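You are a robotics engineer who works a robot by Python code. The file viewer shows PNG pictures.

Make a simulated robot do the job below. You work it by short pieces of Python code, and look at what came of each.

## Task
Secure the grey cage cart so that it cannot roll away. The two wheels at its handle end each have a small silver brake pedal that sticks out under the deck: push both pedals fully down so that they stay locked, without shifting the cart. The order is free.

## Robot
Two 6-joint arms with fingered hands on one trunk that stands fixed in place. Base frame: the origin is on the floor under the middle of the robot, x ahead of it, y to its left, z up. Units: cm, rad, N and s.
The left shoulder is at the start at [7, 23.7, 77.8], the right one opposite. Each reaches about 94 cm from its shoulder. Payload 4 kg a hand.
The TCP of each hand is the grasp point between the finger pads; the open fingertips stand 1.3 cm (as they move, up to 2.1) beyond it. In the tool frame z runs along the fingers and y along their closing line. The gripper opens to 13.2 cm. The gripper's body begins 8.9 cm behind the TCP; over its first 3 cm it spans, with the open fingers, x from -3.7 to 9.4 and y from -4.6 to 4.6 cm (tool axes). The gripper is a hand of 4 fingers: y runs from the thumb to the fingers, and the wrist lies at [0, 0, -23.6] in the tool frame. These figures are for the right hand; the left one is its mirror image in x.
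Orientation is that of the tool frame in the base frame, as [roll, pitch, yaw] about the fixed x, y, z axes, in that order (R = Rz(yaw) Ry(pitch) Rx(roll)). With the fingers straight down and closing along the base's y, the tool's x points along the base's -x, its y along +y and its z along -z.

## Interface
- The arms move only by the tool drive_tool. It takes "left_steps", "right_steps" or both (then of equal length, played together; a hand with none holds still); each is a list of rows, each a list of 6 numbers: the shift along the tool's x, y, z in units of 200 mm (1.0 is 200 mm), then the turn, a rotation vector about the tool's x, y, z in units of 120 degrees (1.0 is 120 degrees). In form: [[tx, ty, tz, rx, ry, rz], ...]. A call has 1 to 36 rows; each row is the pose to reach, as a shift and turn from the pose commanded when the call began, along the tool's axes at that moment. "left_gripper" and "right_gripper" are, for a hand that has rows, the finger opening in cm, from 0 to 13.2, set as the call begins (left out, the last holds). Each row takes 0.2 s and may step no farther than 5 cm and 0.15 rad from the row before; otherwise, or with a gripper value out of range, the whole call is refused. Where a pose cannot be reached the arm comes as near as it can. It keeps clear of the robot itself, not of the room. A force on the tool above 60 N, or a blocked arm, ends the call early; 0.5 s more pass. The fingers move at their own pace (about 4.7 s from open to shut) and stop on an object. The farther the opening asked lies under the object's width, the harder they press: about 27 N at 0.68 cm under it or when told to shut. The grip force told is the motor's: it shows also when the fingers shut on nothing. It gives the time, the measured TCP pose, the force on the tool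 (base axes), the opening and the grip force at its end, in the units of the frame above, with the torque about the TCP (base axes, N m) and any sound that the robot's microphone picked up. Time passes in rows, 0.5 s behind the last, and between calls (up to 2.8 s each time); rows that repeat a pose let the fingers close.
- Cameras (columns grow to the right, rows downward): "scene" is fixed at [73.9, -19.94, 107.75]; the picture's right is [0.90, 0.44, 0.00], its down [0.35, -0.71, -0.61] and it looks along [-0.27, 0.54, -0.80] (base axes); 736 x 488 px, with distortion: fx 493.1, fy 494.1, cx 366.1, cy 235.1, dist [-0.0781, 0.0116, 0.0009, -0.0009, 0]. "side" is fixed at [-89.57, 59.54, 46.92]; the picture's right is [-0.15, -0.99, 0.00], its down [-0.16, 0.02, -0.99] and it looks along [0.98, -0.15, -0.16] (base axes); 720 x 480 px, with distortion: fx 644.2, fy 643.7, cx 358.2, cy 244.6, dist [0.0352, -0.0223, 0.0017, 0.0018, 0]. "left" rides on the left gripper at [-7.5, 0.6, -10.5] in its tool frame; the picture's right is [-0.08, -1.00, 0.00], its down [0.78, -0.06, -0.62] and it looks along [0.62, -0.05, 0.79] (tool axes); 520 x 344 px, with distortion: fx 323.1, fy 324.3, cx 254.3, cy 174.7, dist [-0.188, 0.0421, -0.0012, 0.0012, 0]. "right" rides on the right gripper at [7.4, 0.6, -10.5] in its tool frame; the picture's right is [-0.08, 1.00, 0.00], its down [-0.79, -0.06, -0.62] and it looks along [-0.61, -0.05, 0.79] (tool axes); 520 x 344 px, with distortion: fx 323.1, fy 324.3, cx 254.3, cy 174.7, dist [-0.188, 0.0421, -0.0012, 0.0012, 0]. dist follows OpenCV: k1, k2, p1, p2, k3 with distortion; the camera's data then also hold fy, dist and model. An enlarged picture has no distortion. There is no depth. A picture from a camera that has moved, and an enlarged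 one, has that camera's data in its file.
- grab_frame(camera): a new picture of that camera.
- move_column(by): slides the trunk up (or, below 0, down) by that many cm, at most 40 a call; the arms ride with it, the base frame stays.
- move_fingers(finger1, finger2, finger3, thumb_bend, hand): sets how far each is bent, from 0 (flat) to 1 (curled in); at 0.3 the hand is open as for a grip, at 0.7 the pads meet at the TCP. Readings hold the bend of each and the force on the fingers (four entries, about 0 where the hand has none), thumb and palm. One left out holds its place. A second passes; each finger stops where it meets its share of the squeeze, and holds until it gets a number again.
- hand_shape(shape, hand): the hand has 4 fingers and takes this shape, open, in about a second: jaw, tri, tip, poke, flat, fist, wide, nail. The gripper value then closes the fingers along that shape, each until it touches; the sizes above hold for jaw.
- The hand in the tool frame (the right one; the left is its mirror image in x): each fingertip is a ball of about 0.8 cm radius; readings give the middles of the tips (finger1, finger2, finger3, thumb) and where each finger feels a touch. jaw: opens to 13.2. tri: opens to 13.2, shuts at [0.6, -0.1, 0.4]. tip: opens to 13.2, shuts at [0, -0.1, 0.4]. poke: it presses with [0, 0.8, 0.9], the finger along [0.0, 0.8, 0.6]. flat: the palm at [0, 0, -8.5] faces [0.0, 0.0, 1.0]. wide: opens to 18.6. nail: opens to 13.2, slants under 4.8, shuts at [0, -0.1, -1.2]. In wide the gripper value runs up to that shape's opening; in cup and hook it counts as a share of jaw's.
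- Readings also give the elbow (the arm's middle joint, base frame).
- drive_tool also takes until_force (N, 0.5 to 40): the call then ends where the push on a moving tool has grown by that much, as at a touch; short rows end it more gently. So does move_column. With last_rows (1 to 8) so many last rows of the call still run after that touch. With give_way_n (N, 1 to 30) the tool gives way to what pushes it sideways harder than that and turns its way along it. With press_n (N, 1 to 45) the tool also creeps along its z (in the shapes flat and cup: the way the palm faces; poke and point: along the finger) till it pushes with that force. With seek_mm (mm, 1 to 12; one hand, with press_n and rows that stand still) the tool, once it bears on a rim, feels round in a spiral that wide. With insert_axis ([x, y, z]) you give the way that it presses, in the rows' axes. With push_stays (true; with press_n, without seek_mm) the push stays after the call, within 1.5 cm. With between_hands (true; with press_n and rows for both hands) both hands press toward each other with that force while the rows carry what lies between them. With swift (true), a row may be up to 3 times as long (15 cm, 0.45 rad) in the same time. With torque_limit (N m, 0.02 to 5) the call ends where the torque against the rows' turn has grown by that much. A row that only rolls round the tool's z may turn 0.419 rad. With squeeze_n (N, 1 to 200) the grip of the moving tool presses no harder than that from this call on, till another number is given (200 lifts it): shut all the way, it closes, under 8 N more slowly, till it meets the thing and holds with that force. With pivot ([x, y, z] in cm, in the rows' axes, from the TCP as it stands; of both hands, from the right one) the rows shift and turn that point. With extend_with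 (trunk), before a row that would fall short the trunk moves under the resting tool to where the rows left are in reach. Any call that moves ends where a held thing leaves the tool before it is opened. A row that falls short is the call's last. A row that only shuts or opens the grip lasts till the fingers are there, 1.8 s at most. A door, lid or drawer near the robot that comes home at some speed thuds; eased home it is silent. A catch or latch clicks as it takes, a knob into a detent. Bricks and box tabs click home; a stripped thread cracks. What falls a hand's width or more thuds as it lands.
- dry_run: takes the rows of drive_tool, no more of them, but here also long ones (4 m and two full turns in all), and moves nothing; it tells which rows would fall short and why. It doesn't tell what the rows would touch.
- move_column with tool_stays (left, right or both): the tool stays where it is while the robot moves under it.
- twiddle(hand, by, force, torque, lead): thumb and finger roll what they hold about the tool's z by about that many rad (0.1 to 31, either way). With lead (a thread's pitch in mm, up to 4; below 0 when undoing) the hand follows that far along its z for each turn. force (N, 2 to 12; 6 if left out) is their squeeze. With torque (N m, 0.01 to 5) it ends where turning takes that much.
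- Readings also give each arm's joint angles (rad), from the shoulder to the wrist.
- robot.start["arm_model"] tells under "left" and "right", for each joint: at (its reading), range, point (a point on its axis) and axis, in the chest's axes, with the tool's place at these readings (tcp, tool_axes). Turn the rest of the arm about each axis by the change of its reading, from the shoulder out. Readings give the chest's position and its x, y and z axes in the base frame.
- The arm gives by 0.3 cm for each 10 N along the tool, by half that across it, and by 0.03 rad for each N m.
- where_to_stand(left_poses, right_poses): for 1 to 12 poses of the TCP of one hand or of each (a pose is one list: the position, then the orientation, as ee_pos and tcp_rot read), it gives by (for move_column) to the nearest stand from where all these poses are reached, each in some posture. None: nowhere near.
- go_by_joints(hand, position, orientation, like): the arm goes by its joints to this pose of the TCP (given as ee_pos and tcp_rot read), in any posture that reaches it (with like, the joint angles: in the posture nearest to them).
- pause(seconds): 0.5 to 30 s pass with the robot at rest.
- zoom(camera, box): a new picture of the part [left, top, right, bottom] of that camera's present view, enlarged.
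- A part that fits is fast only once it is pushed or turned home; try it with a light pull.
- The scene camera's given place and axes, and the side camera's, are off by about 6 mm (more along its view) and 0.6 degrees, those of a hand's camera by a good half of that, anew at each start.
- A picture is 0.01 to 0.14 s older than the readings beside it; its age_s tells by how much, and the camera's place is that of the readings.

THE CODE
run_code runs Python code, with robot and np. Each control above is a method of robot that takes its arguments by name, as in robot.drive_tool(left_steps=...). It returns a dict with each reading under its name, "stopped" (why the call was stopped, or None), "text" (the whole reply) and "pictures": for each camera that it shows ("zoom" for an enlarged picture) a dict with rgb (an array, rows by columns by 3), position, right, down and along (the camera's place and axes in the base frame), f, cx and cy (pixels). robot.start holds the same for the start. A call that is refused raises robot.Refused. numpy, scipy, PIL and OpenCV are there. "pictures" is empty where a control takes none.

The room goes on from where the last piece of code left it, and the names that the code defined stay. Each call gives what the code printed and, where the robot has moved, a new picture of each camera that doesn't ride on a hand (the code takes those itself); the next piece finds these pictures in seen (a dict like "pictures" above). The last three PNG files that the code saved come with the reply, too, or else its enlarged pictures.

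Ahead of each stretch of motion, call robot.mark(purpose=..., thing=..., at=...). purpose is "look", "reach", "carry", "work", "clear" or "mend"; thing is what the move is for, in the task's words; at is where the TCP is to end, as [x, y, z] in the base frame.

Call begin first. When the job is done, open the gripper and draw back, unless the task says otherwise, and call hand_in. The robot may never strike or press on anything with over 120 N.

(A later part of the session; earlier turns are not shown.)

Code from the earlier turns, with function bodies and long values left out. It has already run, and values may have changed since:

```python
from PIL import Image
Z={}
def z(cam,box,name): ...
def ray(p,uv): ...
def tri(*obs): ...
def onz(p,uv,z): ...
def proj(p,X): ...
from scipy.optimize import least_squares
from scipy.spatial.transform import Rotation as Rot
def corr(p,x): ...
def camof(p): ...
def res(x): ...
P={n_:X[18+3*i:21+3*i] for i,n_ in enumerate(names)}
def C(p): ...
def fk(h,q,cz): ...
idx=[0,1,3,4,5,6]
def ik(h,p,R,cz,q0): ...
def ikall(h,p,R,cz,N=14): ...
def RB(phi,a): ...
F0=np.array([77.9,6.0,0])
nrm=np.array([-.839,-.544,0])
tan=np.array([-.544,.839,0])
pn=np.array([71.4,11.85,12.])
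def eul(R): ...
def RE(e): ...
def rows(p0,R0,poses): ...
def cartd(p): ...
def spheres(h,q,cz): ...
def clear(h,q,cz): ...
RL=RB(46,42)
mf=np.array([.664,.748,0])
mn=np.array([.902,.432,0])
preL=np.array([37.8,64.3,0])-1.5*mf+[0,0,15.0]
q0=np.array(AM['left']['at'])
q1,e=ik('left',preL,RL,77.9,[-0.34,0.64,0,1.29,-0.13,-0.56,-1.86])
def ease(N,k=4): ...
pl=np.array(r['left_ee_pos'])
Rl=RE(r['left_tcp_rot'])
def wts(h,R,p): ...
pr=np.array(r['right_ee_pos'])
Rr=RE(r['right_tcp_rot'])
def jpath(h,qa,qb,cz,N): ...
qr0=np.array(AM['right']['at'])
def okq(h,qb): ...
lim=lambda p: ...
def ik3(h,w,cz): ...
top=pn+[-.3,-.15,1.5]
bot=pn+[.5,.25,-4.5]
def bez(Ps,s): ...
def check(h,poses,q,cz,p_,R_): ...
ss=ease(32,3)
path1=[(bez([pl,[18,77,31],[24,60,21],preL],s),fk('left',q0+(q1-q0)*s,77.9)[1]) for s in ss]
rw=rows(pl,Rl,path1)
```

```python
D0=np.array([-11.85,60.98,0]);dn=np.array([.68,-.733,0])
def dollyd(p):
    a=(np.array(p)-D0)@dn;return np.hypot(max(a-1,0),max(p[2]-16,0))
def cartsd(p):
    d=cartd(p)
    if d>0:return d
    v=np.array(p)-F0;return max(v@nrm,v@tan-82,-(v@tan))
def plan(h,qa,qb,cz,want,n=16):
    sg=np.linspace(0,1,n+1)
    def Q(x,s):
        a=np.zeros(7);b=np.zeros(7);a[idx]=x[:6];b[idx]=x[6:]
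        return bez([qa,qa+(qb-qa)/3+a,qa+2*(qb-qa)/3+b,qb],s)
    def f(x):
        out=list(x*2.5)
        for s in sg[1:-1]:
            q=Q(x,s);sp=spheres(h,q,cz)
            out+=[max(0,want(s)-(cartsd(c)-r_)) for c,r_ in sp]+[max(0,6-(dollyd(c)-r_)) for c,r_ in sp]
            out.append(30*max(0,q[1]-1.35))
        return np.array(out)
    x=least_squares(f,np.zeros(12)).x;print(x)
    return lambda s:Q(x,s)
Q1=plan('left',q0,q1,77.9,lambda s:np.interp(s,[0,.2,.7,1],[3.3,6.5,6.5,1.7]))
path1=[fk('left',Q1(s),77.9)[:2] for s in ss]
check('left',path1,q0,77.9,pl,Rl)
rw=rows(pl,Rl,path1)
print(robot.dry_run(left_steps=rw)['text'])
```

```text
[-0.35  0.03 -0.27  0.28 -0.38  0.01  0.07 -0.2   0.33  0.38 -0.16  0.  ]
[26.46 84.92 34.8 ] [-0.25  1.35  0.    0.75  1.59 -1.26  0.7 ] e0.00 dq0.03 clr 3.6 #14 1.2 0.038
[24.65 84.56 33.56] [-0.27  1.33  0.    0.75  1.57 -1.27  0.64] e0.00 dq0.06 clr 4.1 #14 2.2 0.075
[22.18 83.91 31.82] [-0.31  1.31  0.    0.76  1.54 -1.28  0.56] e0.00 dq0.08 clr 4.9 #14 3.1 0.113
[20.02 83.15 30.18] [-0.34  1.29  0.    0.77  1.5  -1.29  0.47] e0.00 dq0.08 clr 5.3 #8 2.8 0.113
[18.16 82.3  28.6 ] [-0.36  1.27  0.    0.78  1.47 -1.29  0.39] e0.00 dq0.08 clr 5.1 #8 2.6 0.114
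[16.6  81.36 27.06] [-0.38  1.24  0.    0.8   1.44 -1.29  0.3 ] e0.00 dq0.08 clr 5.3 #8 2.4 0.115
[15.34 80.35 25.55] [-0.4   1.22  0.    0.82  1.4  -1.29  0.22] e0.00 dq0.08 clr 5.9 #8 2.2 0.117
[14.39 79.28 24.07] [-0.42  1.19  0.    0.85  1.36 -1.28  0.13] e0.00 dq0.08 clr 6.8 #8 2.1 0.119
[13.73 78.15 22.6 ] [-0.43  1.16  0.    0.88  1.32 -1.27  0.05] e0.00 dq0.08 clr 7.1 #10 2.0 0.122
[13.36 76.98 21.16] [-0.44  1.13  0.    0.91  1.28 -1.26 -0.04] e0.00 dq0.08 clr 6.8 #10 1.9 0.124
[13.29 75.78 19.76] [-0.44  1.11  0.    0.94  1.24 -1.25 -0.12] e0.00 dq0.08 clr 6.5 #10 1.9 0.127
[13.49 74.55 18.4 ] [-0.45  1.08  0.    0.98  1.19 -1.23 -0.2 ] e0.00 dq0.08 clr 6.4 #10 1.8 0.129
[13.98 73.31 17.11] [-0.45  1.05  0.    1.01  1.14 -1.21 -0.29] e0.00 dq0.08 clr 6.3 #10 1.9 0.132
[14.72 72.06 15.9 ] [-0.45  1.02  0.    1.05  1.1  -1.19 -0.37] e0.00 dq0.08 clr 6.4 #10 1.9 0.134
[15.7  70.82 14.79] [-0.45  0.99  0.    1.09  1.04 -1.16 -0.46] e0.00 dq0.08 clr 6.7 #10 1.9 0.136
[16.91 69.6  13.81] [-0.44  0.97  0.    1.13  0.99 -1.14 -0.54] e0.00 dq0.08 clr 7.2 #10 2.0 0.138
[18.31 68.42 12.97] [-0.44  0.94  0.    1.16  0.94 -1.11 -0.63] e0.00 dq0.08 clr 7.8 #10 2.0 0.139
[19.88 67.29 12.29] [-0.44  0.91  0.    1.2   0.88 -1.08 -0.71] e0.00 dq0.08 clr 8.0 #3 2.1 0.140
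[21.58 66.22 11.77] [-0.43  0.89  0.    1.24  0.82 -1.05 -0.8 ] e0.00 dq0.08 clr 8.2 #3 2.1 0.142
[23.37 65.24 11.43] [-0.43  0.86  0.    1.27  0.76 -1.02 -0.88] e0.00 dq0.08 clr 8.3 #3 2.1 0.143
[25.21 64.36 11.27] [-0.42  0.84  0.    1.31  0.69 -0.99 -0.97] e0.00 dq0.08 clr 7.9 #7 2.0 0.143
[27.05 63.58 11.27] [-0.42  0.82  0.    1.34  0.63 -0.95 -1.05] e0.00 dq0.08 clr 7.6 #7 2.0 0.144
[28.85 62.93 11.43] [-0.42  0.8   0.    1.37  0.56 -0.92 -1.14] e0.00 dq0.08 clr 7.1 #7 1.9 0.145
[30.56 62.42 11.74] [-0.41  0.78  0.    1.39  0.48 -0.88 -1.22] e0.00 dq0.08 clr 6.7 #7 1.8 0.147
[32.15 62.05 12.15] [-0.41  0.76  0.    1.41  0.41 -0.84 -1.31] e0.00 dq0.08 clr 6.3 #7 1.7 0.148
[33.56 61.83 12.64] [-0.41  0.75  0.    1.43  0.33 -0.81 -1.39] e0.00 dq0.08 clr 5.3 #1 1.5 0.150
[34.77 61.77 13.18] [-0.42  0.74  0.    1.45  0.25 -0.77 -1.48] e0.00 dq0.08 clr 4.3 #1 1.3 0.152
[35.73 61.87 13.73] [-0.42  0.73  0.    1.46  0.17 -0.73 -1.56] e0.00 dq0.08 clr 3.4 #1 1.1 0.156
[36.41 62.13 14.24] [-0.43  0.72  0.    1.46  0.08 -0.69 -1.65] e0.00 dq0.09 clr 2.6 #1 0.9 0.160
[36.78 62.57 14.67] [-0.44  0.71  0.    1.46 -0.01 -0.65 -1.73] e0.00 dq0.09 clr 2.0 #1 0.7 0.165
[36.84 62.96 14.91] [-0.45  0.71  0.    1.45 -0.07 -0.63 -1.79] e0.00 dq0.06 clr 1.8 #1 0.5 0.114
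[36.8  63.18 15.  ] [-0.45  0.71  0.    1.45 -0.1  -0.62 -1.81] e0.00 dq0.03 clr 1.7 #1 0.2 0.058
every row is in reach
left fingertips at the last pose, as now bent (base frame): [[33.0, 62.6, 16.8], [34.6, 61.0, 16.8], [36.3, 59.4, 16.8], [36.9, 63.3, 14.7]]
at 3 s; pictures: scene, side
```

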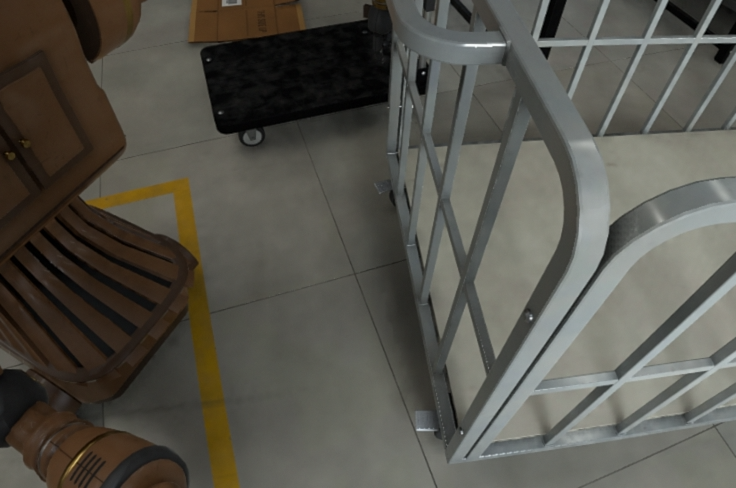

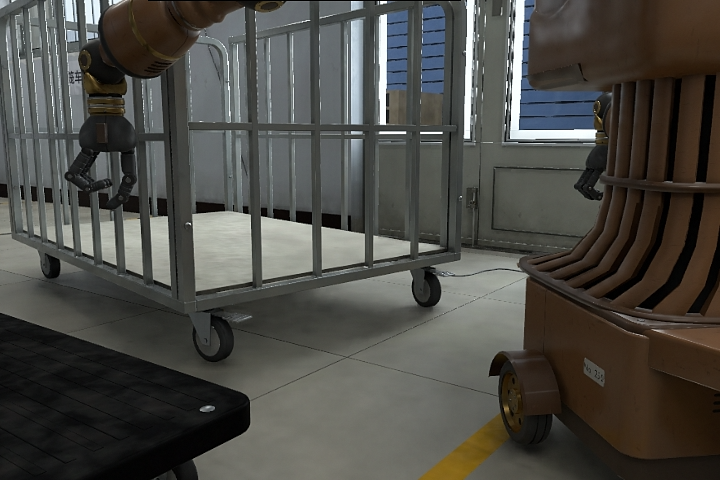

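```python
def plan(h,qa,qb,cz,want,zmin,n=16,extra=None):
    sg=np.linspace(0,1,n+1)
    def Q(x,s):
        a=np.zeros(7);b=np.zeros(7);a[idx]=x[:6];b[idx]=x[6:]
        return bez([qa,qa+(qb-qa)/3+a,qa+2*(qb-qa)/3+b,qb],s)
    def f(x):
        out=list(x*2.5)
        for s in sg[1:-1]:
            q=Q(x,s);sp=spheres(h,q,cz)
            out+=[max(0,want(s)-(cartsd(c)-r_)) for c,r_ in sp]+[max(0,6-(dollyd(c)-r_)) for c,r_ in sp]
            out.append(30*max(0,q[1]-1.35));out.append(2*max(0,zmin(s)-sp[0][0][2]))
            if extra:out+=extra(q,s)
        return np.array(out)
    x=least_squares(f,np.zeros(12)).x;print(x)
    return lambda s:Q(x,s)
def retime(h,Q,cz,dp=3.5,dr=.135,k=3):
    sg=np.linspace(0,1,201);ps=[fk(h,Q(s),cz)[:2] for s in sg]
    c=np.r_[0,np.cumsum([max(np.linalg.norm(b[0]-a[0])/dp,Rot.from_matrix(a[1].T@b[1]).magnitude()/dr) for a,b in zip(ps,ps[1:])])]
    N=int(np.ceil(c[-1]))+k-1
    return [fk(h,Q(s),cz)[:2] for s in np.interp(ease(N,k)*c[-1],c,sg)]
preL=np.array([37.8,64.3,0])-1.8*mf+[0,0,14.8]
q1,e=ik('left',preL,RL,77.9,q1)
Q1=plan('left',q0,q1,77.9,lambda s:np.interp(s,[0,.2,.7,1],[3.3,6.5,6.5,2]),lambda s:14.5+11*(1-s))
path1=retime('left',Q1,77.9);print(len(path1))
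check('left',path1,q0,77.9,pl,Rl)
rw=rows(pl,Rl,path1)
print(robot.dry_run(left_steps=rw)['text'])
```

```text
[-0.26  0.08 -0.24 -0.09  0.03  0.   -0.41  0.38  0.12 -0.04 -0.15  0.02]
32
[26.6  85.4  34.94] [-0.24  1.35  0.    0.75  1.57 -1.25  0.69] e0.00 dq0.03 clr 3.5 #14 1.0 0.045
[25.05 86.   34.05] [-0.27  1.34  0.    0.75  1.53 -1.23  0.64] e0.00 dq0.06 clr 3.9 #14 1.9 0.090
[22.93 86.81 32.95] [-0.3   1.33  0.    0.76  1.46 -1.21  0.55] e0.00 dq0.08 clr 4.5 #14 2.5 0.135
[21.04 87.52 32.08] [-0.33  1.32  0.    0.77  1.4  -1.19  0.47] e0.00 dq0.08 clr 5.0 #14 2.2 0.135
[19.38 88.15 31.38] [-0.36  1.31  0.    0.78  1.34 -1.17  0.39] e0.00 dq0.08 clr 5.4 #14 1.9 0.135
[17.96 88.69 30.82] [-0.38  1.3   0.    0.79  1.28 -1.15  0.31] e0.00 dq0.08 clr 5.8 #14 1.6 0.135
[16.75 89.17 30.35] [-0.41  1.29  0.    0.81  1.22 -1.13  0.23] e0.00 dq0.08 clr 6.1 #14 1.4 0.135
[15.76 89.56 29.95] [-0.44  1.28  0.    0.83  1.17 -1.12  0.15] e0.00 dq0.08 clr 6.4 #14 1.1 0.135
[14.98 89.88 29.58] [-0.46  1.28  0.    0.85  1.11 -1.1   0.07] e0.00 dq0.08 clr 6.7 #14 0.9 0.135
[14.39 90.12 29.23] [-0.48  1.27  0.    0.87  1.06 -1.08 -0.  ] e0.00 dq0.08 clr 6.9 #14 0.7 0.135
[13.98 90.27 28.88] [-0.5   1.26  0.    0.89  1.   -1.07 -0.08] e0.00 dq0.08 clr 7.1 #10 0.6 0.135
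[13.75 90.33 28.5 ] [-0.52  1.25  0.    0.92  0.95 -1.05 -0.16] e0.00 dq0.08 clr 6.9 #10 0.4 0.135
[13.69 90.3  28.09] [-0.54  1.25  0.    0.95  0.89 -1.04 -0.24] e0.00 dq0.08 clr 6.7 #10 0.4 0.135
[13.78 90.16 27.63] [-0.55  1.24  0.    0.97  0.84 -1.02 -0.31] e0.00 dq0.08 clr 6.6 #10 0.5 0.135
[14.02 89.9  27.12] [-0.57  1.23  0.    1.    0.79 -1.01 -0.39] e0.00 dq0.08 clr 6.5 #10 0.6 0.135
[14.4  89.52 26.55] [-0.58  1.21  0.    1.03  0.74 -0.99 -0.47] e0.00 dq0.08 clr 6.4 #10 0.8 0.135
[14.92 89.   25.91] [-0.59  1.2   0.    1.06  0.68 -0.98 -0.55] e0.00 dq0.08 clr 6.4 #10 1.0 0.135
[15.56 88.34 25.21] [-0.6   1.19  0.    1.1   0.63 -0.96 -0.63] e0.00 dq0.08 clr 6.5 #10 1.2 0.135
[16.34 87.53 24.45] [-0.61  1.17  0.    1.13  0.57 -0.94 -0.71] e0.00 dq0.08 clr 6.7 #10 1.4 0.135
[17.25 86.55 23.62] [-0.61  1.15  0.    1.16  0.52 -0.93 -0.8 ] e0.00 dq0.08 clr 7.0 #10 1.6 0.135
[18.29 85.38 22.73] [-0.62  1.13  0.    1.19  0.46 -0.91 -0.88] e0.00 dq0.09 clr 7.4 #10 1.8 0.135
[19.46 84.02 21.8 ] [-0.62  1.1   0.    1.23  0.41 -0.89 -0.97] e0.00 dq0.09 clr 7.3 #7 2.0 0.135
[20.78 82.45 20.83] [-0.61  1.08  0.    1.26  0.35 -0.86 -1.06] e0.00 dq0.09 clr 6.5 #7 2.3 0.135
[22.27 80.65 19.83] [-0.61  1.04  0.    1.29  0.29 -0.84 -1.16] e0.00 dq0.09 clr 5.8 #7 2.5 0.135
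[23.94 78.6  18.83] [-0.6   1.01  0.    1.32  0.23 -0.81 -1.25] e0.00 dq0.10 clr 5.3 #7 2.8 0.135
[25.81 76.27 17.85] [-0.58  0.96  0.    1.35  0.17 -0.78 -1.35] e0.00 dq0.10 clr 5.2 #7 3.1 0.135
[27.89 73.68 16.92] [-0.56  0.92  0.    1.38  0.11 -0.75 -1.45] e0.00 dq0.10 clr 4.1 #1 3.5 0.133
[30.03 71.02 16.15] [-0.54  0.87  0.    1.4   0.05 -0.71 -1.55] e0.00 dq0.10 clr 3.1 #1 3.5 0.122
[32.2  68.34 15.55] [-0.51  0.81  0.    1.42 -0.01 -0.68 -1.64] e0.00 dq0.09 clr 2.7 #1 3.5 0.111
[34.39 65.65 15.1 ] [-0.48  0.76  0.    1.44 -0.06 -0.65 -1.73] e0.00 dq0.09 clr 2.4 #1 3.5 0.102
[35.87 63.85 14.88] [-0.46  0.72  0.    1.45 -0.1  -0.63 -1.78] e0.00 dq0.05 clr 2.1 #1 2.3 0.064
[36.6  62.95 14.8 ] [-0.45  0.71  0.    1.45 -0.11 -0.61 -1.81] e0.00 dq0.03 clr 2.0 #1 1.2 0.031
every row is in reach
left fingertips at the last pose, as now bent (base frame): [[32.8, 62.4, 16.6], [34.4, 60.8, 16.6], [36.1, 59.2, 16.6], [36.7, 63.1, 14.5]]
at 3 s; pictures: scene, side
```

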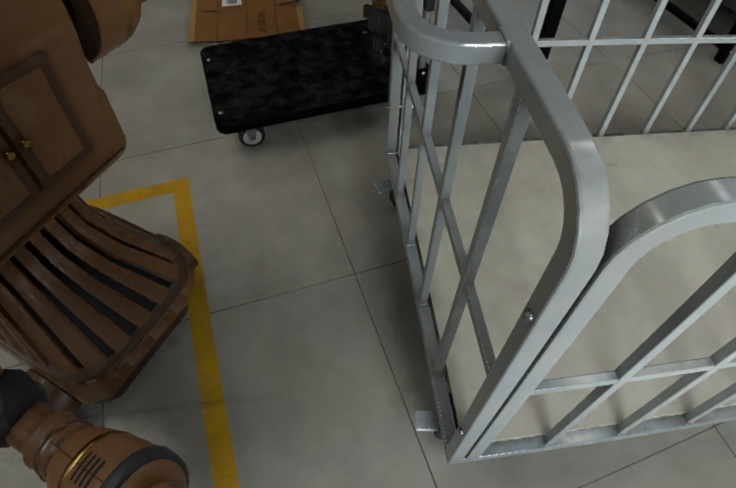

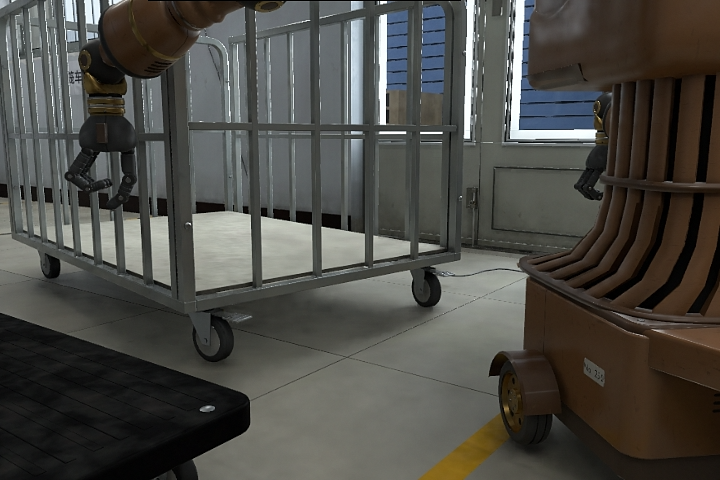

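```python
def ex(q,s):
    p=fk('left',q,77.9)[0];ref=bez([pl,[12,80,26],[19,66,19],preL],s)
    return list(.35*(p-ref))
Q1=plan('left',q0,q1,77.9,lambda s:np.interp(s,[0,.2,.82,1],[3.3,6.3,6.3,2.5]),lambda s:14.5+8*(1-s),extra=ex)
path1=retime('left',Q1,77.9,dp=3);print(len(path1))
check('left',path1,q0,77.9,pl,Rl)
rw=rows(pl,Rl,path1)
print(robot.dry_run(left_steps=rw)['text'])
```

```text
[-0.44  0.14 -0.42  0.94 -0.12 -0.03 -0.44  0.45  0.61  0.83 -0.11 -0.03]
33
[26.6  85.01 34.89] [-0.25  1.35  0.    0.75  1.61 -1.25  0.69] e0.00 dq0.03 clr 3.8 #14 1.0 0.025
[24.98 84.83 33.81] [-0.29  1.34  0.    0.74  1.64 -1.24  0.62] e0.00 dq0.07 clr 4.7 #14 2.0 0.059
[22.58 84.39 32.18] [-0.36  1.34  0.    0.73  1.67 -1.23  0.49] e0.00 dq0.13 clr 6.1 #14 2.9 0.116
[20.71 83.79 30.77] [-0.42  1.33  0.    0.75  1.69 -1.21  0.36] e0.00 dq0.13 clr 5.9 #8 2.4 0.132
[19.41 83.09 29.6 ] [-0.47  1.32  0.    0.77  1.7  -1.19  0.25] e0.00 dq0.11 clr 5.4 #8 1.9 0.132
[18.48 82.33 28.55] [-0.51  1.32  0.    0.81  1.69 -1.18  0.15] e0.00 dq0.10 clr 5.2 #8 1.6 0.132
[17.82 81.5  27.57] [-0.54  1.31  0.    0.84  1.68 -1.16  0.05] e0.00 dq0.10 clr 5.3 #8 1.4 0.132
[17.36 80.62 26.64] [-0.57  1.31  0.    0.88  1.66 -1.14 -0.04] e0.00 dq0.09 clr 5.7 #8 1.4 0.132
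[17.05 79.7  25.76] [-0.59  1.3   0.    0.92  1.63 -1.12 -0.12] e0.00 dq0.09 clr 6.5 #8 1.3 0.132
[16.88 78.76 24.9 ] [-0.61  1.29  0.    0.97  1.6  -1.11 -0.21] e0.00 dq0.08 clr 7.2 #10 1.3 0.132
[16.83 77.8  24.07] [-0.63  1.29  0.    1.01  1.57 -1.09 -0.29] e0.00 dq0.08 clr 6.6 #10 1.3 0.132
[16.89 76.82 23.27] [-0.65  1.28  0.    1.05  1.53 -1.07 -0.36] e0.00 dq0.08 clr 6.1 #10 1.3 0.132
[17.05 75.85 22.5 ] [-0.66  1.27  0.    1.1   1.49 -1.05 -0.44] e0.00 dq0.08 clr 5.7 #10 1.3 0.132
[17.32 74.88 21.76] [-0.67  1.26  0.    1.14  1.44 -1.03 -0.51] e0.00 dq0.07 clr 5.5 #10 1.2 0.132
[17.69 73.93 21.06] [-0.67  1.25  0.    1.18  1.39 -1.02 -0.59] e0.00 dq0.07 clr 5.5 #10 1.2 0.132
[18.17 72.99 20.39] [-0.68  1.23  0.    1.23  1.34 -1.   -0.66] e0.00 dq0.07 clr 5.7 #3 1.2 0.132
[18.76 72.08 19.76] [-0.68  1.22  0.    1.27  1.28 -0.98 -0.73] e0.00 dq0.07 clr 6.1 #10 1.3 0.132
[19.47 71.19 19.18] [-0.68  1.2   0.    1.3   1.22 -0.96 -0.8 ] e0.00 dq0.07 clr 6.7 #10 1.3 0.132
[20.3  70.34 18.64] [-0.68  1.18  0.    1.34  1.15 -0.94 -0.87] e0.00 dq0.07 clr 7.3 #10 1.3 0.132
[21.23 69.52 18.15] [-0.67  1.17  0.    1.38  1.08 -0.92 -0.94] e0.00 dq0.07 clr 7.5 #7 1.3 0.132
[22.28 68.75 17.72] [-0.67  1.14  0.    1.41  1.01 -0.9  -1.01] e0.00 dq0.07 clr 7.5 #7 1.4 0.132
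[23.44 68.02 17.35] [-0.66  1.12  0.    1.44  0.93 -0.87 -1.08] e0.00 dq0.08 clr 7.5 #7 1.4 0.132
[24.69 67.34 17.04] [-0.65  1.09  0.    1.46  0.85 -0.85 -1.15] e0.00 dq0.08 clr 7.5 #7 1.5 0.132
[26.03 66.72 16.79] [-0.64  1.06  0.    1.48  0.76 -0.83 -1.22] e0.00 dq0.09 clr 7.3 #7 1.5 0.132
[27.44 66.16 16.6 ] [-0.62  1.03  0.    1.5   0.67 -0.8  -1.29] e0.00 dq0.09 clr 7.1 #7 1.5 0.132
[28.88 65.66 16.45] [-0.61  1.    0.    1.51  0.57 -0.78 -1.37] e0.00 dq0.10 clr 6.9 #7 1.5 0.132
[30.34 65.21 16.34] [-0.59  0.96  0.    1.52  0.47 -0.75 -1.44] e0.00 dq0.10 clr 6.0 #1 1.5 0.132
[31.77 64.8  16.23] [-0.57  0.92  0.    1.52  0.37 -0.73 -1.51] e0.00 dq0.11 clr 5.0 #1 1.5 0.132
[33.15 64.42 16.07] [-0.54  0.87  0.    1.52  0.25 -0.7  -1.59] e0.00 dq0.11 clr 4.0 #1 1.4 0.132
[34.44 64.02 15.83] [-0.52  0.82  0.    1.5   0.14 -0.67 -1.66] e0.00 dq0.12 clr 3.2 #1 1.4 0.132
[35.6  63.56 15.43] [-0.49  0.77  0.    1.48  0.02 -0.64 -1.73] e0.00 dq0.12 clr 2.5 #1 1.3 0.132
[36.29 63.18 15.04] [-0.46  0.73  0.    1.46 -0.07 -0.62 -1.78] e0.00 dq0.08 clr 2.1 #1 0.9 0.088
[36.6  62.95 14.8 ] [-0.45  0.71  0.    1.45 -0.11 -0.61 -1.81] e0.00 dq0.04 clr 2.0 #1 0.5 0.044
every row is in reach
left fingertips at the last pose, as now bent (base frame): [[32.8, 62.4, 16.6], [34.4, 60.8, 16.6], [36.1, 59.2, 16.6], [36.7, 63.1, 14.5]]
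at 3 s; pictures: scene, side
```

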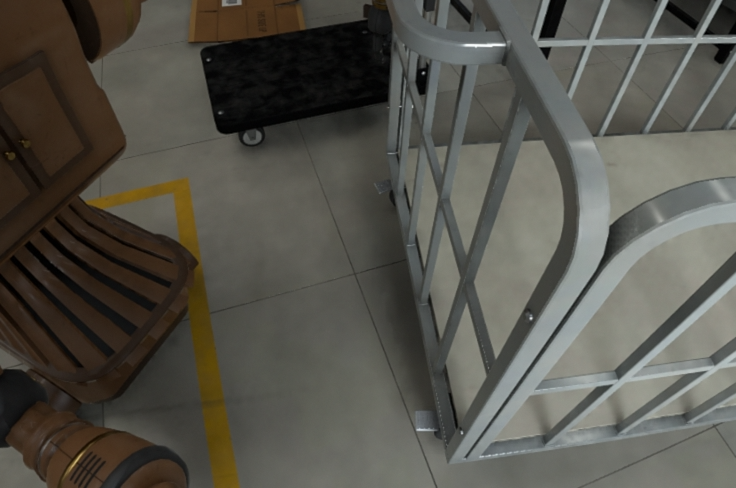

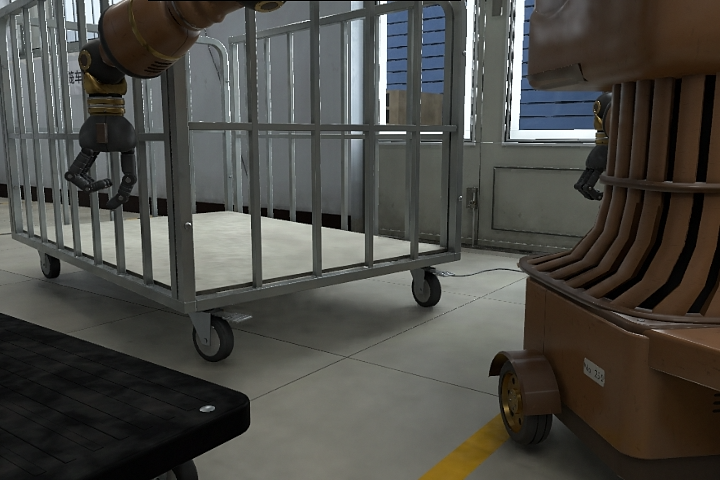

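```python
def show(r):
    print('stopped:',r['stopped'])
    print('\n'.join(l for l in r['text'].split('\n') if not l.startswith('right_') and not l.startswith('chest axes')))
def grab(c,name):
    p=robot.grab_frame(camera=c)['pictures'][c];Z[name]=p
    Image.fromarray(p['rgb']).resize((1040,688),Image.LANCZOS).save(name+'.png')
def z(cam,box,name,g=1.0):
    p=robot.zoom(camera=cam,box=box)['pictures']['zoom'];Z[name]=p
    Image.fromarray((255*(p['rgb']/255.)**g).astype(np.uint8)).save(name+'.png')
robot.mark(purpose='reach',thing='left brake pedal of the cage cart',at=[float(v) for v in preL])
r=robot.drive_tool(left_steps=rw);show(r)
z('scene',[350,155,440,225],'s_far1',.7)
z('side',[180,285,280,370],'d_far1',.7)
grab('left','l1')
def thumb(r):return np.array(r['left_ee_pos'])+RE(r['left_tcp_rot'])@np.array(r['left_fingertips'][3])
T=thumb(r);print(T)
for k in('s_far1','d_far1','l1'):print(k,proj(C(Z[k]),[T,P['fA'],P['fB'],P['fAi']])*(2 if k=='l1' else 1))
```

```text
stopped: None
t: 10.2
left_ee_pos: [36.58, 63.06, 14.76]
left_tcp_rot: [-2.409, -0.001, -0.771]
left_contact_force: [0.9, -0.9, -0.1]
left_moment: [0.02, 0.03, -0.02]
left_opening: 0.01
left_finger_force: 0.2
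left_shape: poke
left_bend: [0.81, 0.8, 0.81, 0.34]
left_finger forces: [0.0, 0.1, 0.0, 0.1, 0.0, 0.0]
left_fingertips: [[-2.28, 1.11, -3.34], [0.09, 1.05, -3.26], [2.31, 1.05, -3.3], [-0.03, -0.05, 0.44]]
left_joint angles: [-0.457, 0.71, 0.0, 1.454, -0.106, -0.611, -1.812]
left_elbow: [-2.17, 46.84, 52.09]
left joints allow a turn about the tool's z of: [1.222, -4.712]
trunk travel left (down, up): [-26.1, 67.9]
chest position: [-0.04, 0.0, 77.87]
[36.79 63.32 14.47]
s_far1 [[239.93 165.73]
 [223.05 198.61]
 [261.14 264.46]
 [326.91 168.96]]
d_far1 [[442.92  90.5 ]
 [408.01 200.78]
 [481.16 175.89]
 [315.69 182.63]]
l1 [[516.62 305.97]
 [416.09 163.85]
 [422.21 301.45]
 [555.98 122.1 ]]
at 10 s; pictures: scene, side, s_far1.png, d_far1.png, l1.png
```

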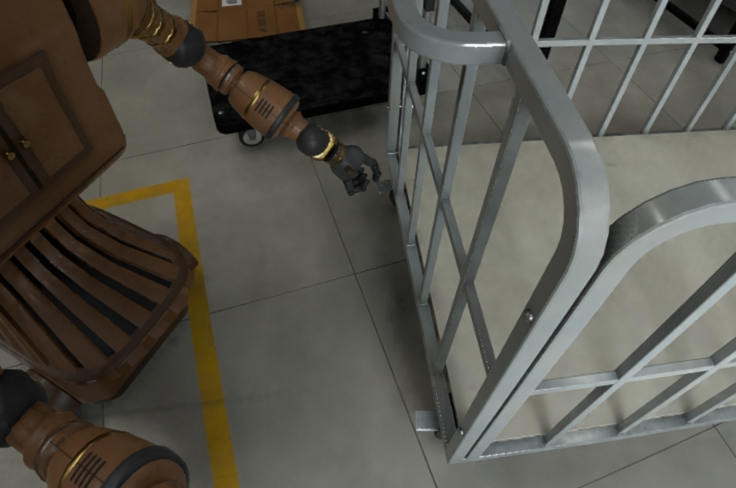

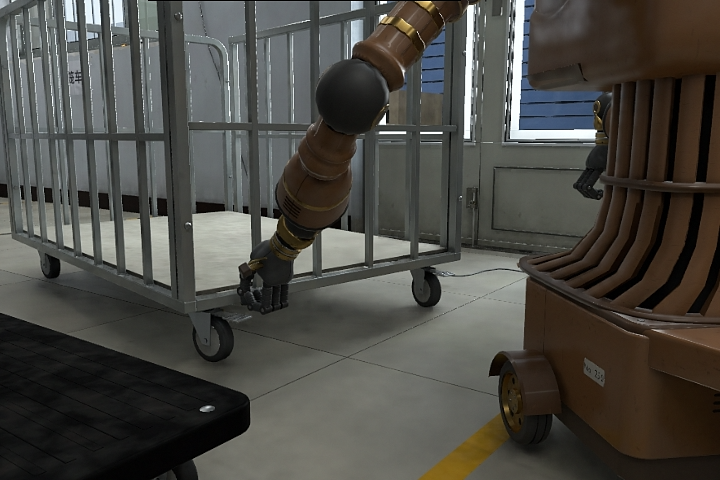

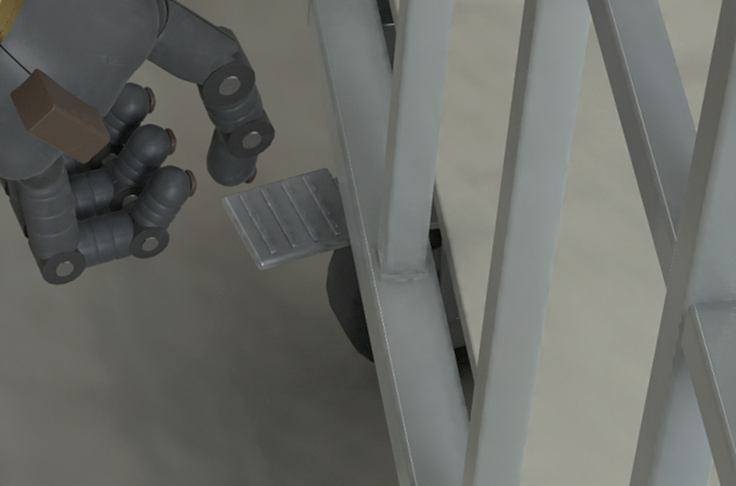

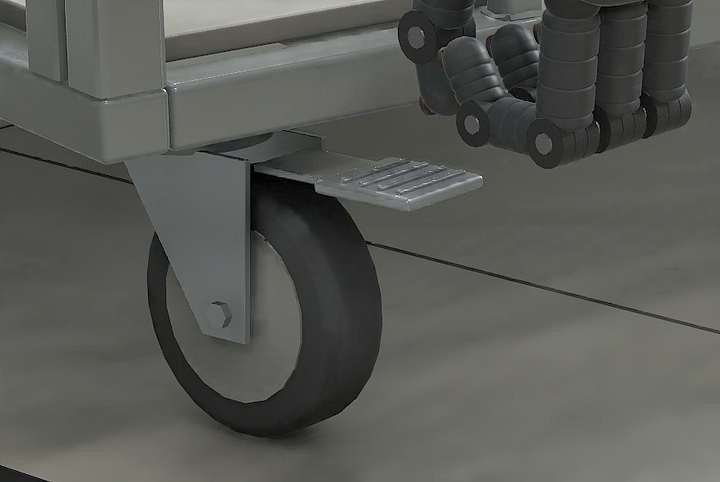

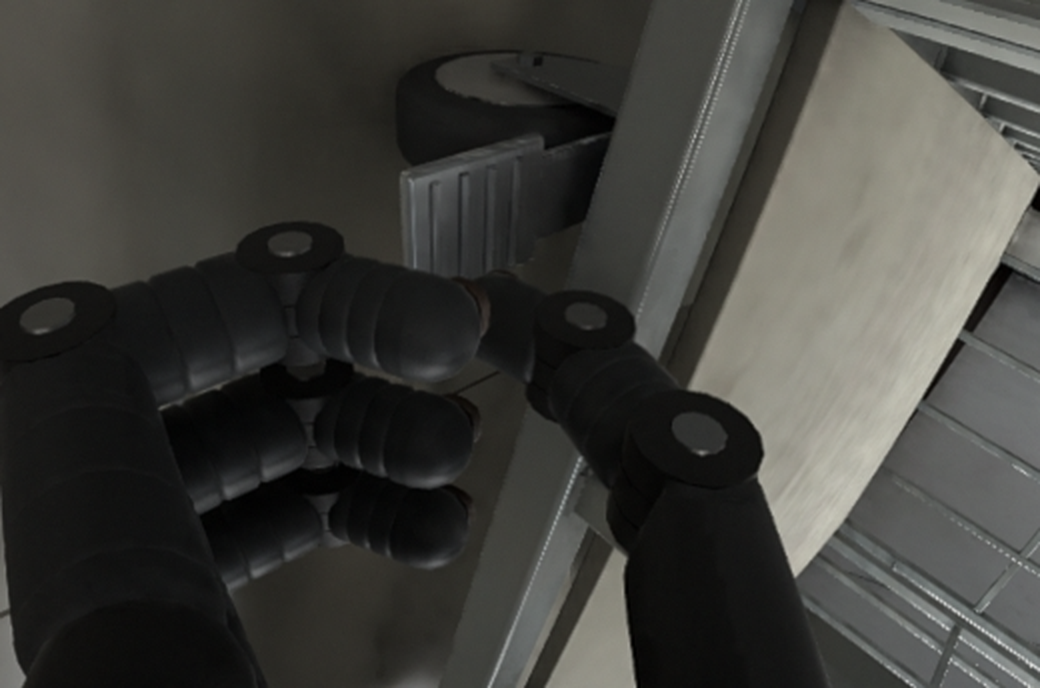

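```python
cmdp,cmdR=preL.copy(),RL.copy()
way=[[37.1,63.45,14.1],[37.55,63.9,13.3]]+[[37.68,63.98,zz] for zz in (12.8,12.3,11.8,11.3,10.8,10.3,9.8)]
robot.mark(purpose='work',thing='left brake pedal of the cage cart',at=[37.9,64.2,8.8])
r=robot.drive_tool(left_steps=rows(cmdp,cmdR,[(p,RL) for p in way]),until_force=30);show(r)
z('scene',[350,155,440,225],'s_far2',.7)
z('side',[180,285,280,370],'d_far2',.7)
grab('left','l2');print(thumb(r))
```

```text
stopped: None
t: 13.0
left_ee_pos: [37.76, 63.89, 9.82]
left_tcp_rot: [-2.409, -0.003, -0.769]
left_contact_force: [0.3, -0.2, 0.5]
left_moment: [0.02, -0.01, -0.03]
left_opening: 0.01
left_finger_force: 0.1
left_shape: poke
left_bend: [0.81, 0.8, 0.81, 0.34]
left_finger forces: [0.0, 0.1, 0.0, 0.0, 0.0, 0.0]
left_fingertips: [[-2.28, 1.11, -3.34], [0.09, 1.05, -3.26], [2.31, 1.05, -3.3], [-0.03, -0.05, 0.44]]
left_joint angles: [-0.302, 0.6, 0.0, 1.197, -0.157, -0.469, -1.901]
left_elbow: [1.19, 43.99, 48.59]
left joints allow a turn about the tool's z of: [1.047, -4.887]
trunk travel left (down, up): [-26.1, 67.9]
chest position: [-0.03, -0.01, 77.85]
heard: click
[37.97 64.15  9.53]
at 13 s; pictures: scene, side, s_far2.png, d_far2.png, l2.png
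```

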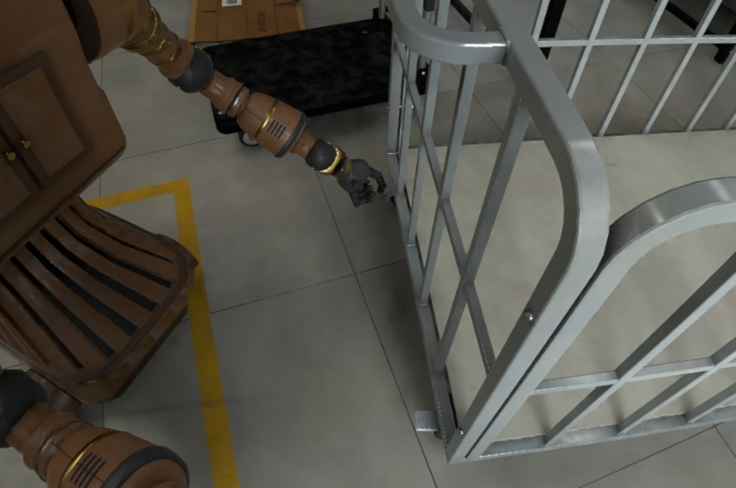

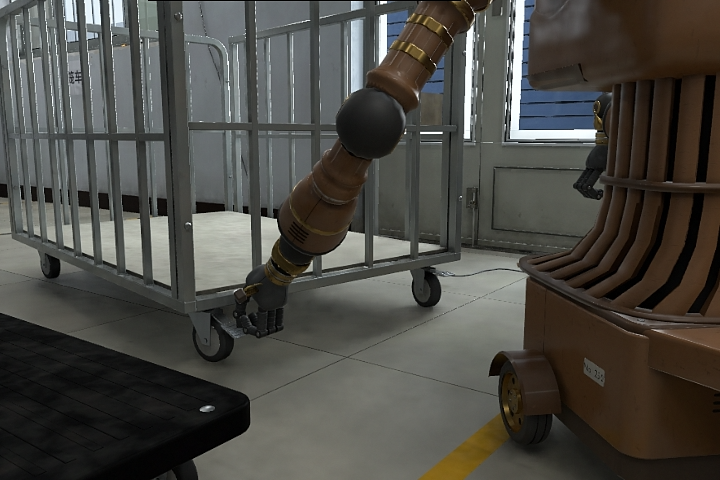

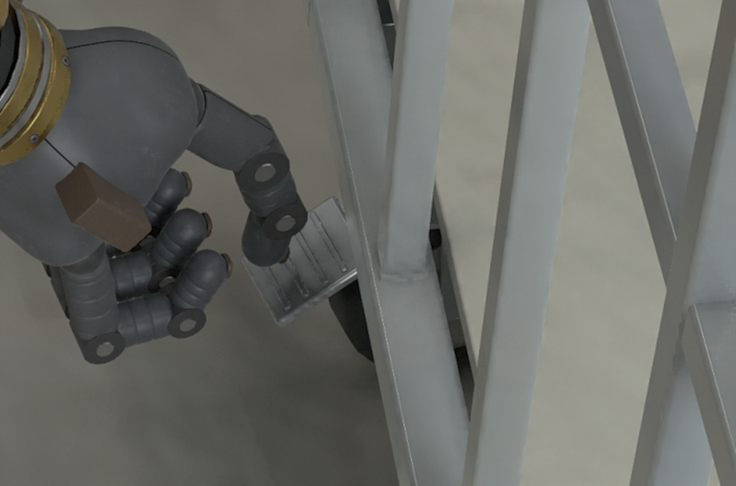

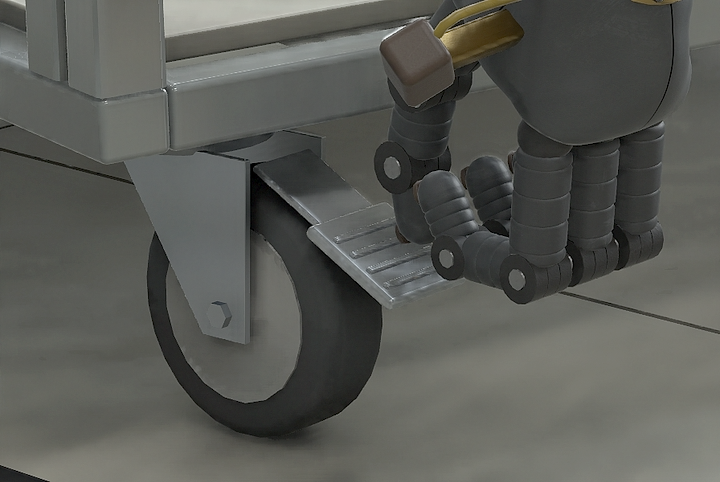

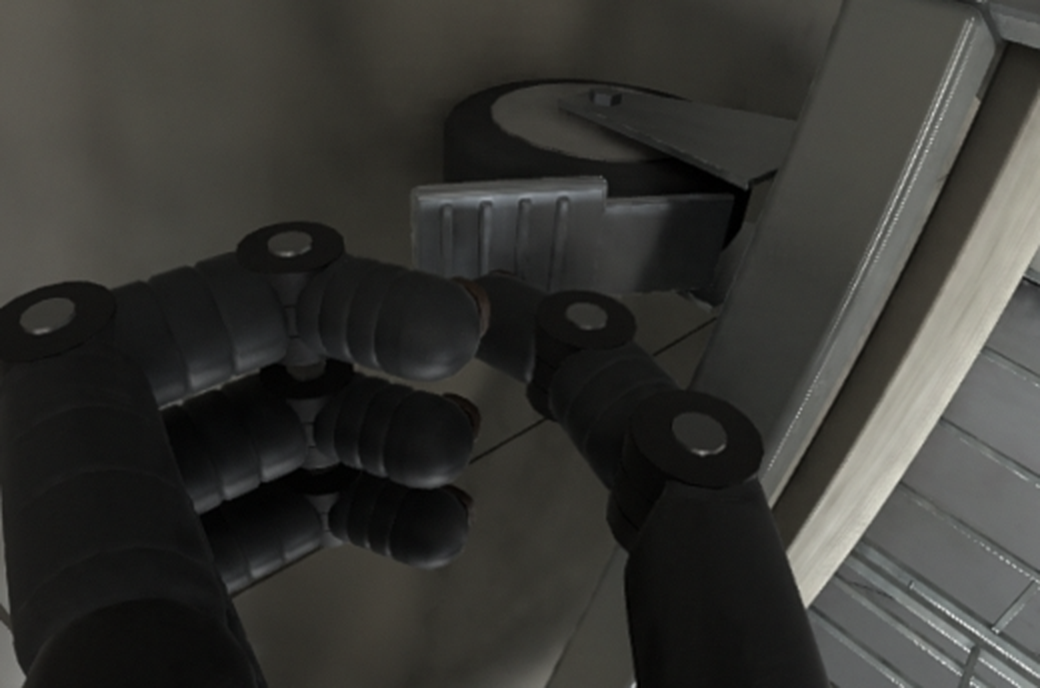

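```python
A2,e=tri((C(Z['s_far2']),(243,258)),(C(Z['d_far2']),(390,299)));print(A2,e)
Ai2,e=tri((C(Z['s_far2']),(334,198)),(C(Z['d_far2']),(312,227)));print(Ai2,e)
v=Ai2-A2;print('angle',np.degrees(np.arctan2(v[2],np.linalg.norm(v[:2]))),'drop',P['fA'][2]-A2[2])
u=v/np.linalg.norm(v);nn=np.cross([.748,-.664,0],u);T=thumb(r)
print('gap',(T-A2)@nn-.8,'along',(T-A2)@u)
print(tri((Z['l1'],(202,88)),(C(Z['s_far1']),(223,199))),tri((Z['l2'],(207,95)),(C(Z['s_far2']),(243,258))))
```

```text
[36.17 65.32  7.14] [0.037937763694858795, 0.03793776369489424]
[38.78 68.12  9.14] [0.008006955656097598, 0.008006955656090796]
angle 27.599075582706337 drop 3.7421938993257156
gap 1.1653171192860867 along 1.4295903226738178
(array([35.53, 64.33, 10.97]), [0.1599256480347547, 0.15992564803472575]) (array([36.18, 64.96,  7.27]), [0.17403815467173359, 0.17403815467173267])
at 13 s; pictures: none, as the robot has not moved
```

```python
cmdp=np.array(way[-1])
way=[cmdp+np.r_[.25*mf[:2],-1]*d for d in (.5,1.0,1.3,1.55,1.8,2.05)]
robot.mark(purpose='work',thing='left brake pedal of the cage cart',at=[37.95,64.3,8.2])
r=robot.drive_tool(left_steps=rows(cmdp,cmdR,[(p,RL) for p in way]),until_force=8);show(r)
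z('scene',[350,155,440,225],'s_far3',.7)
z('side',[180,285,280,370],'d_far3',.7)
grab('left','l3');print(thumb(r))
```

```text
stopped: stopped in row 5 (left hand): the force on the tool changed by as much as was asked; the commanded pose now lies on the row's line, as far along as the tool got
t: 14.5
left_ee_pos: [37.99, 64.06, 8.64]
left_tcp_rot: [-2.409, -0.001, -0.769]
left_contact_force: [-1.2, 0.1, 2.5]
left_moment: [0.02, -0.02, -0.01]
left_opening: 0.01
left_finger_force: 0.2
left_shape: poke
left_bend: [0.81, 0.8, 0.81, 0.34]
left_finger forces: [0.1, 0.1, 0.1, 0.0, 2.2, 0.0]
left_fingertips: [[-2.28, 1.11, -3.34], [0.09, 1.05, -3.26], [2.31, 1.05, -3.3], [-0.03, -0.05, 0.44]]
left_touch: [-, -, -, [-0.55, 0.31, 1.46]]
left_joint angles: [-0.269, 0.581, 0.0, 1.136, -0.176, -0.436, -1.909]
left_elbow: [2.28, 43.35, 47.95]
left joints allow a turn about the tool's z of: [1.047, -4.887]
trunk travel left (down, up): [-26.1, 67.9]
chest position: [-0.05, -0.02, 77.87]
stopped in row 5 (left hand): the force on the tool changed by as much as was asked; the commanded pose now lies on the row's line, as far along as the tool got
[38.2  64.32  8.35]
at 14 s; pictures: scene, side, s_far3.png, d_far3.png, l3.png
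```

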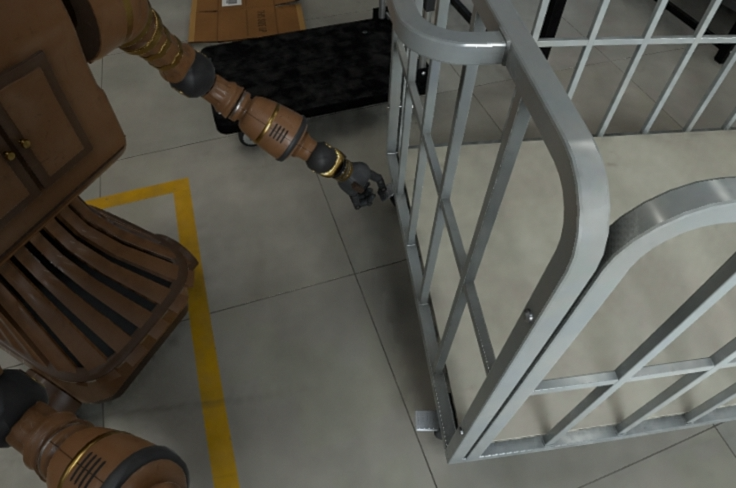

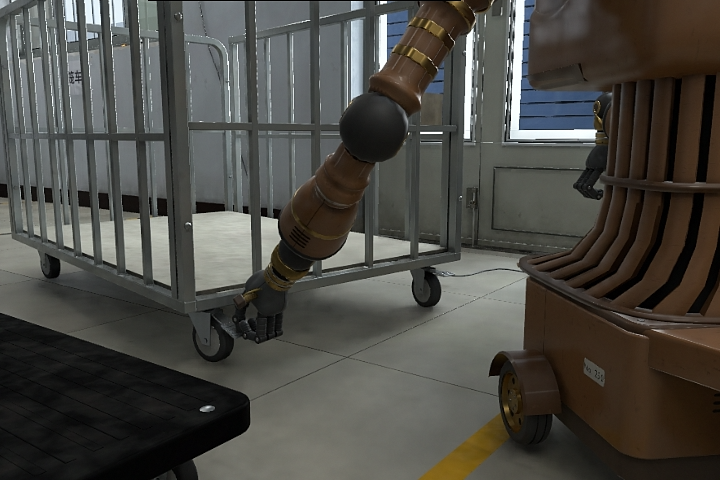

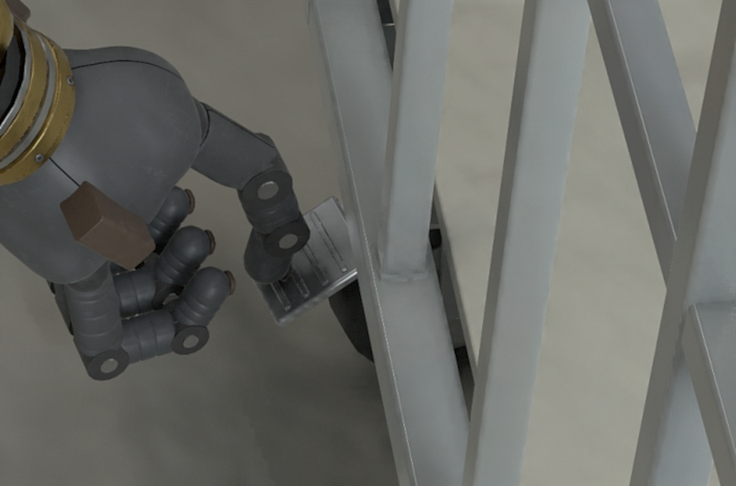

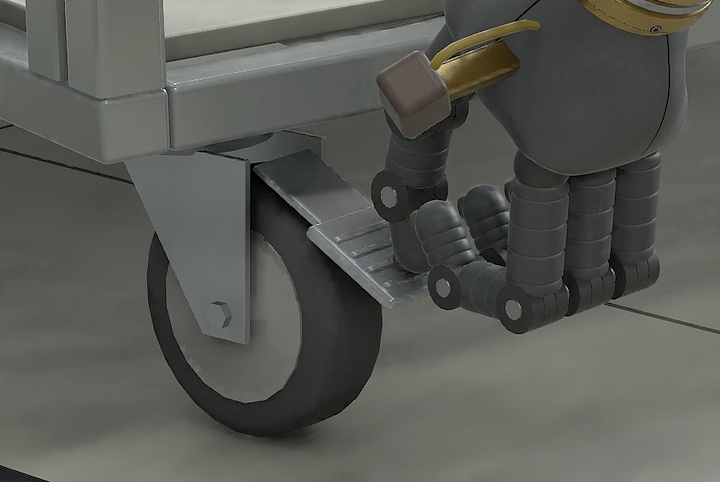

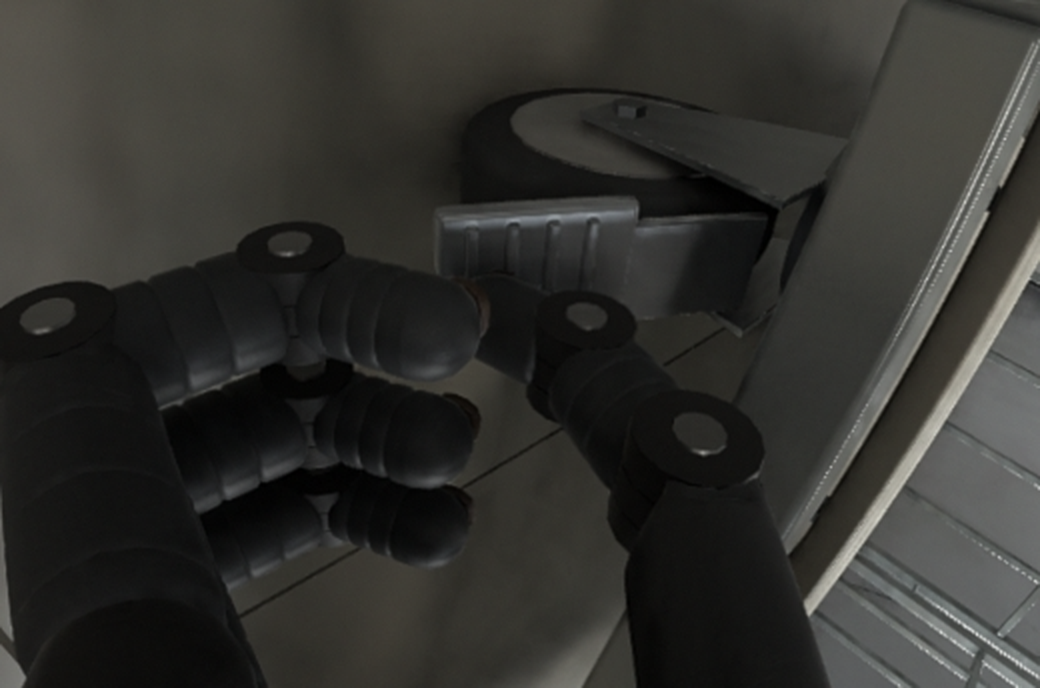

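```python
qL=np.array(r['left_joint angles']);cmdp=np.array(r['left_ee_pos'])+[-.05,.08,-.03]
Tn=(P['nA']+P['nB'])/2+1.2*mn;print(Tn)
for phi,a,ps in ((8,38,0),(8,38,12),(8,38,22),(4,38,15),(4,40,20),(10,40,12),(0,40,20)):
    R=RB(phi,a)@Rot.from_euler('z',-ps,degrees=True).as_matrix()
    for zz,o in ((14.2,1.2),(13.0,0)):
        p=np.r_[Tn[:2],zz]-o*mn-R@[0,-.05,.44]
        q,e=ik('left',p,R,77.9,[.55,-.2,0,.6,-.6,-.5,-2.4])
        print(phi,a,ps,zz,q,'e%.2f m%.3f'%(e,lim(q[0])+q[1]),np.array([cartd(c)-r_ for c,r_ in spheres('left',q,77.9)])[:11],R.T@[0,0,-1])
```

```text
[71.29 11.8  10.88]
8 38 0 14.2 [ 0.46 -0.23  0.    0.74 -0.57 -0.61 -2.6 ] e0.00 m-0.024 [ 2.71  2.12  2.83 11.37  9.43  8.15  6.21  4.78  4.03  9.91 12.03] [0.   0.62 0.79]
8 38 0 13.0 [ 0.54 -0.21  0.    0.56 -0.62 -0.53 -2.51] e0.00 m0.025 [ 1.53  0.93  1.64 10.2   8.26  6.98  5.04  3.59  2.84  8.72 10.84] [0.   0.62 0.79]
8 38 12 14.2 [ 0.46 -0.23  0.    0.74 -0.57 -0.61 -2.39] e0.00 m-0.024 [ 2.72  2.01  2.63 11.54 10.32  8.1   6.89  4.78  5.24  9.91 12.04] [-0.13  0.6   0.79]
8 38 12 13.0 [ 0.54 -0.21  0.    0.56 -0.62 -0.53 -2.3 ] e0.00 m0.025 [ 1.54  0.82  1.44 10.35  9.17  6.91  5.74  3.59  4.05  8.72 10.84] [-0.13  0.6   0.79]
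8 38 22 14.2 [ 0.46 -0.23  0.    0.74 -0.57 -0.61 -2.21] e0.00 m-0.024 [ 2.72  1.95  2.53 11.46 10.89  7.93  7.36  4.78  6.3   9.91 12.04] [-0.23  0.57  0.79]
8 38 22 13.0 [ 0.54 -0.21  0.    0.56 -0.62 -0.53 -2.12] e0.00 m0.025 [ 1.54  0.76  1.34 10.27  9.74  6.74  6.21  3.59  5.11  8.72 10.85] [-0.23  0.57  0.79]
4 38 15 14.2 [ 0.44 -0.22  0.    0.77 -0.47 -0.59 -2.48] e0.00 m-0.014 [ 2.72  1.97  2.52 11.53 10.2   8.12  6.79  4.55  4.85  9.55 11.57] [-0.16  0.59  0.79]
4 38 15 13.0 [ 0.52 -0.2   0.    0.6  -0.5  -0.51 -2.41] e0.00 m0.032 [ 1.54  0.78  1.33 10.34  9.05  6.93  5.64  3.36  3.66  8.36 10.38] [-0.16  0.59  0.79]
4 40 20 14.2 [ 0.42 -0.22  0.    0.78 -0.5  -0.55 -2.36] e0.00 m-0.022 [ 2.72  2.    2.62 11.53 10.5   8.07  7.03  4.83  5.58  9.99 12.14] [-0.22  0.6   0.77]
4 40 20 13.0 [ 0.51 -0.2   0.    0.61 -0.54 -0.48 -2.29] e0.00 m0.024 [ 1.54  0.81  1.43 10.35  9.37  6.88  5.91  3.64  4.39  8.8  10.95] [-0.22  0.6   0.77]
10 40 12 14.2 [ 0.45 -0.24  0.    0.73 -0.67 -0.58 -2.28] e0.00 m-0.036 [ 2.72  2.08  2.83 11.53 10.45  8.07  6.99  5.18  5.82 10.53 12.84] [-0.13  0.63  0.77]
10 40 12 13.0 [ 0.54 -0.22  0.    0.55 -0.73 -0.5  -2.16] e0.00 m0.014 [ 1.54  0.89  1.64 10.35  9.32  6.89  5.86  3.99  4.63  9.34 11.65] [-0.13  0.63  0.77]
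0 40 20 14.2 [ 0.41 -0.2   0.    0.8  -0.38 -0.54 -2.52] e0.00 m-0.009 [ 2.72  1.98  2.53 11.53 10.19  8.12  6.78  4.56  4.84  9.56 11.58] [-0.22  0.6   0.77]
0 40 20 13.0 [ 0.49 -0.18  0.    0.64 -0.41 -0.47 -2.46] e0.00 m0.035 [ 1.54  0.79  1.34 10.34  9.07  6.93  5.67  3.37  3.65  8.37 10.39] [-0.22  0.6   0.77]
at 14 s; pictures: none, as the robot has not moved
```

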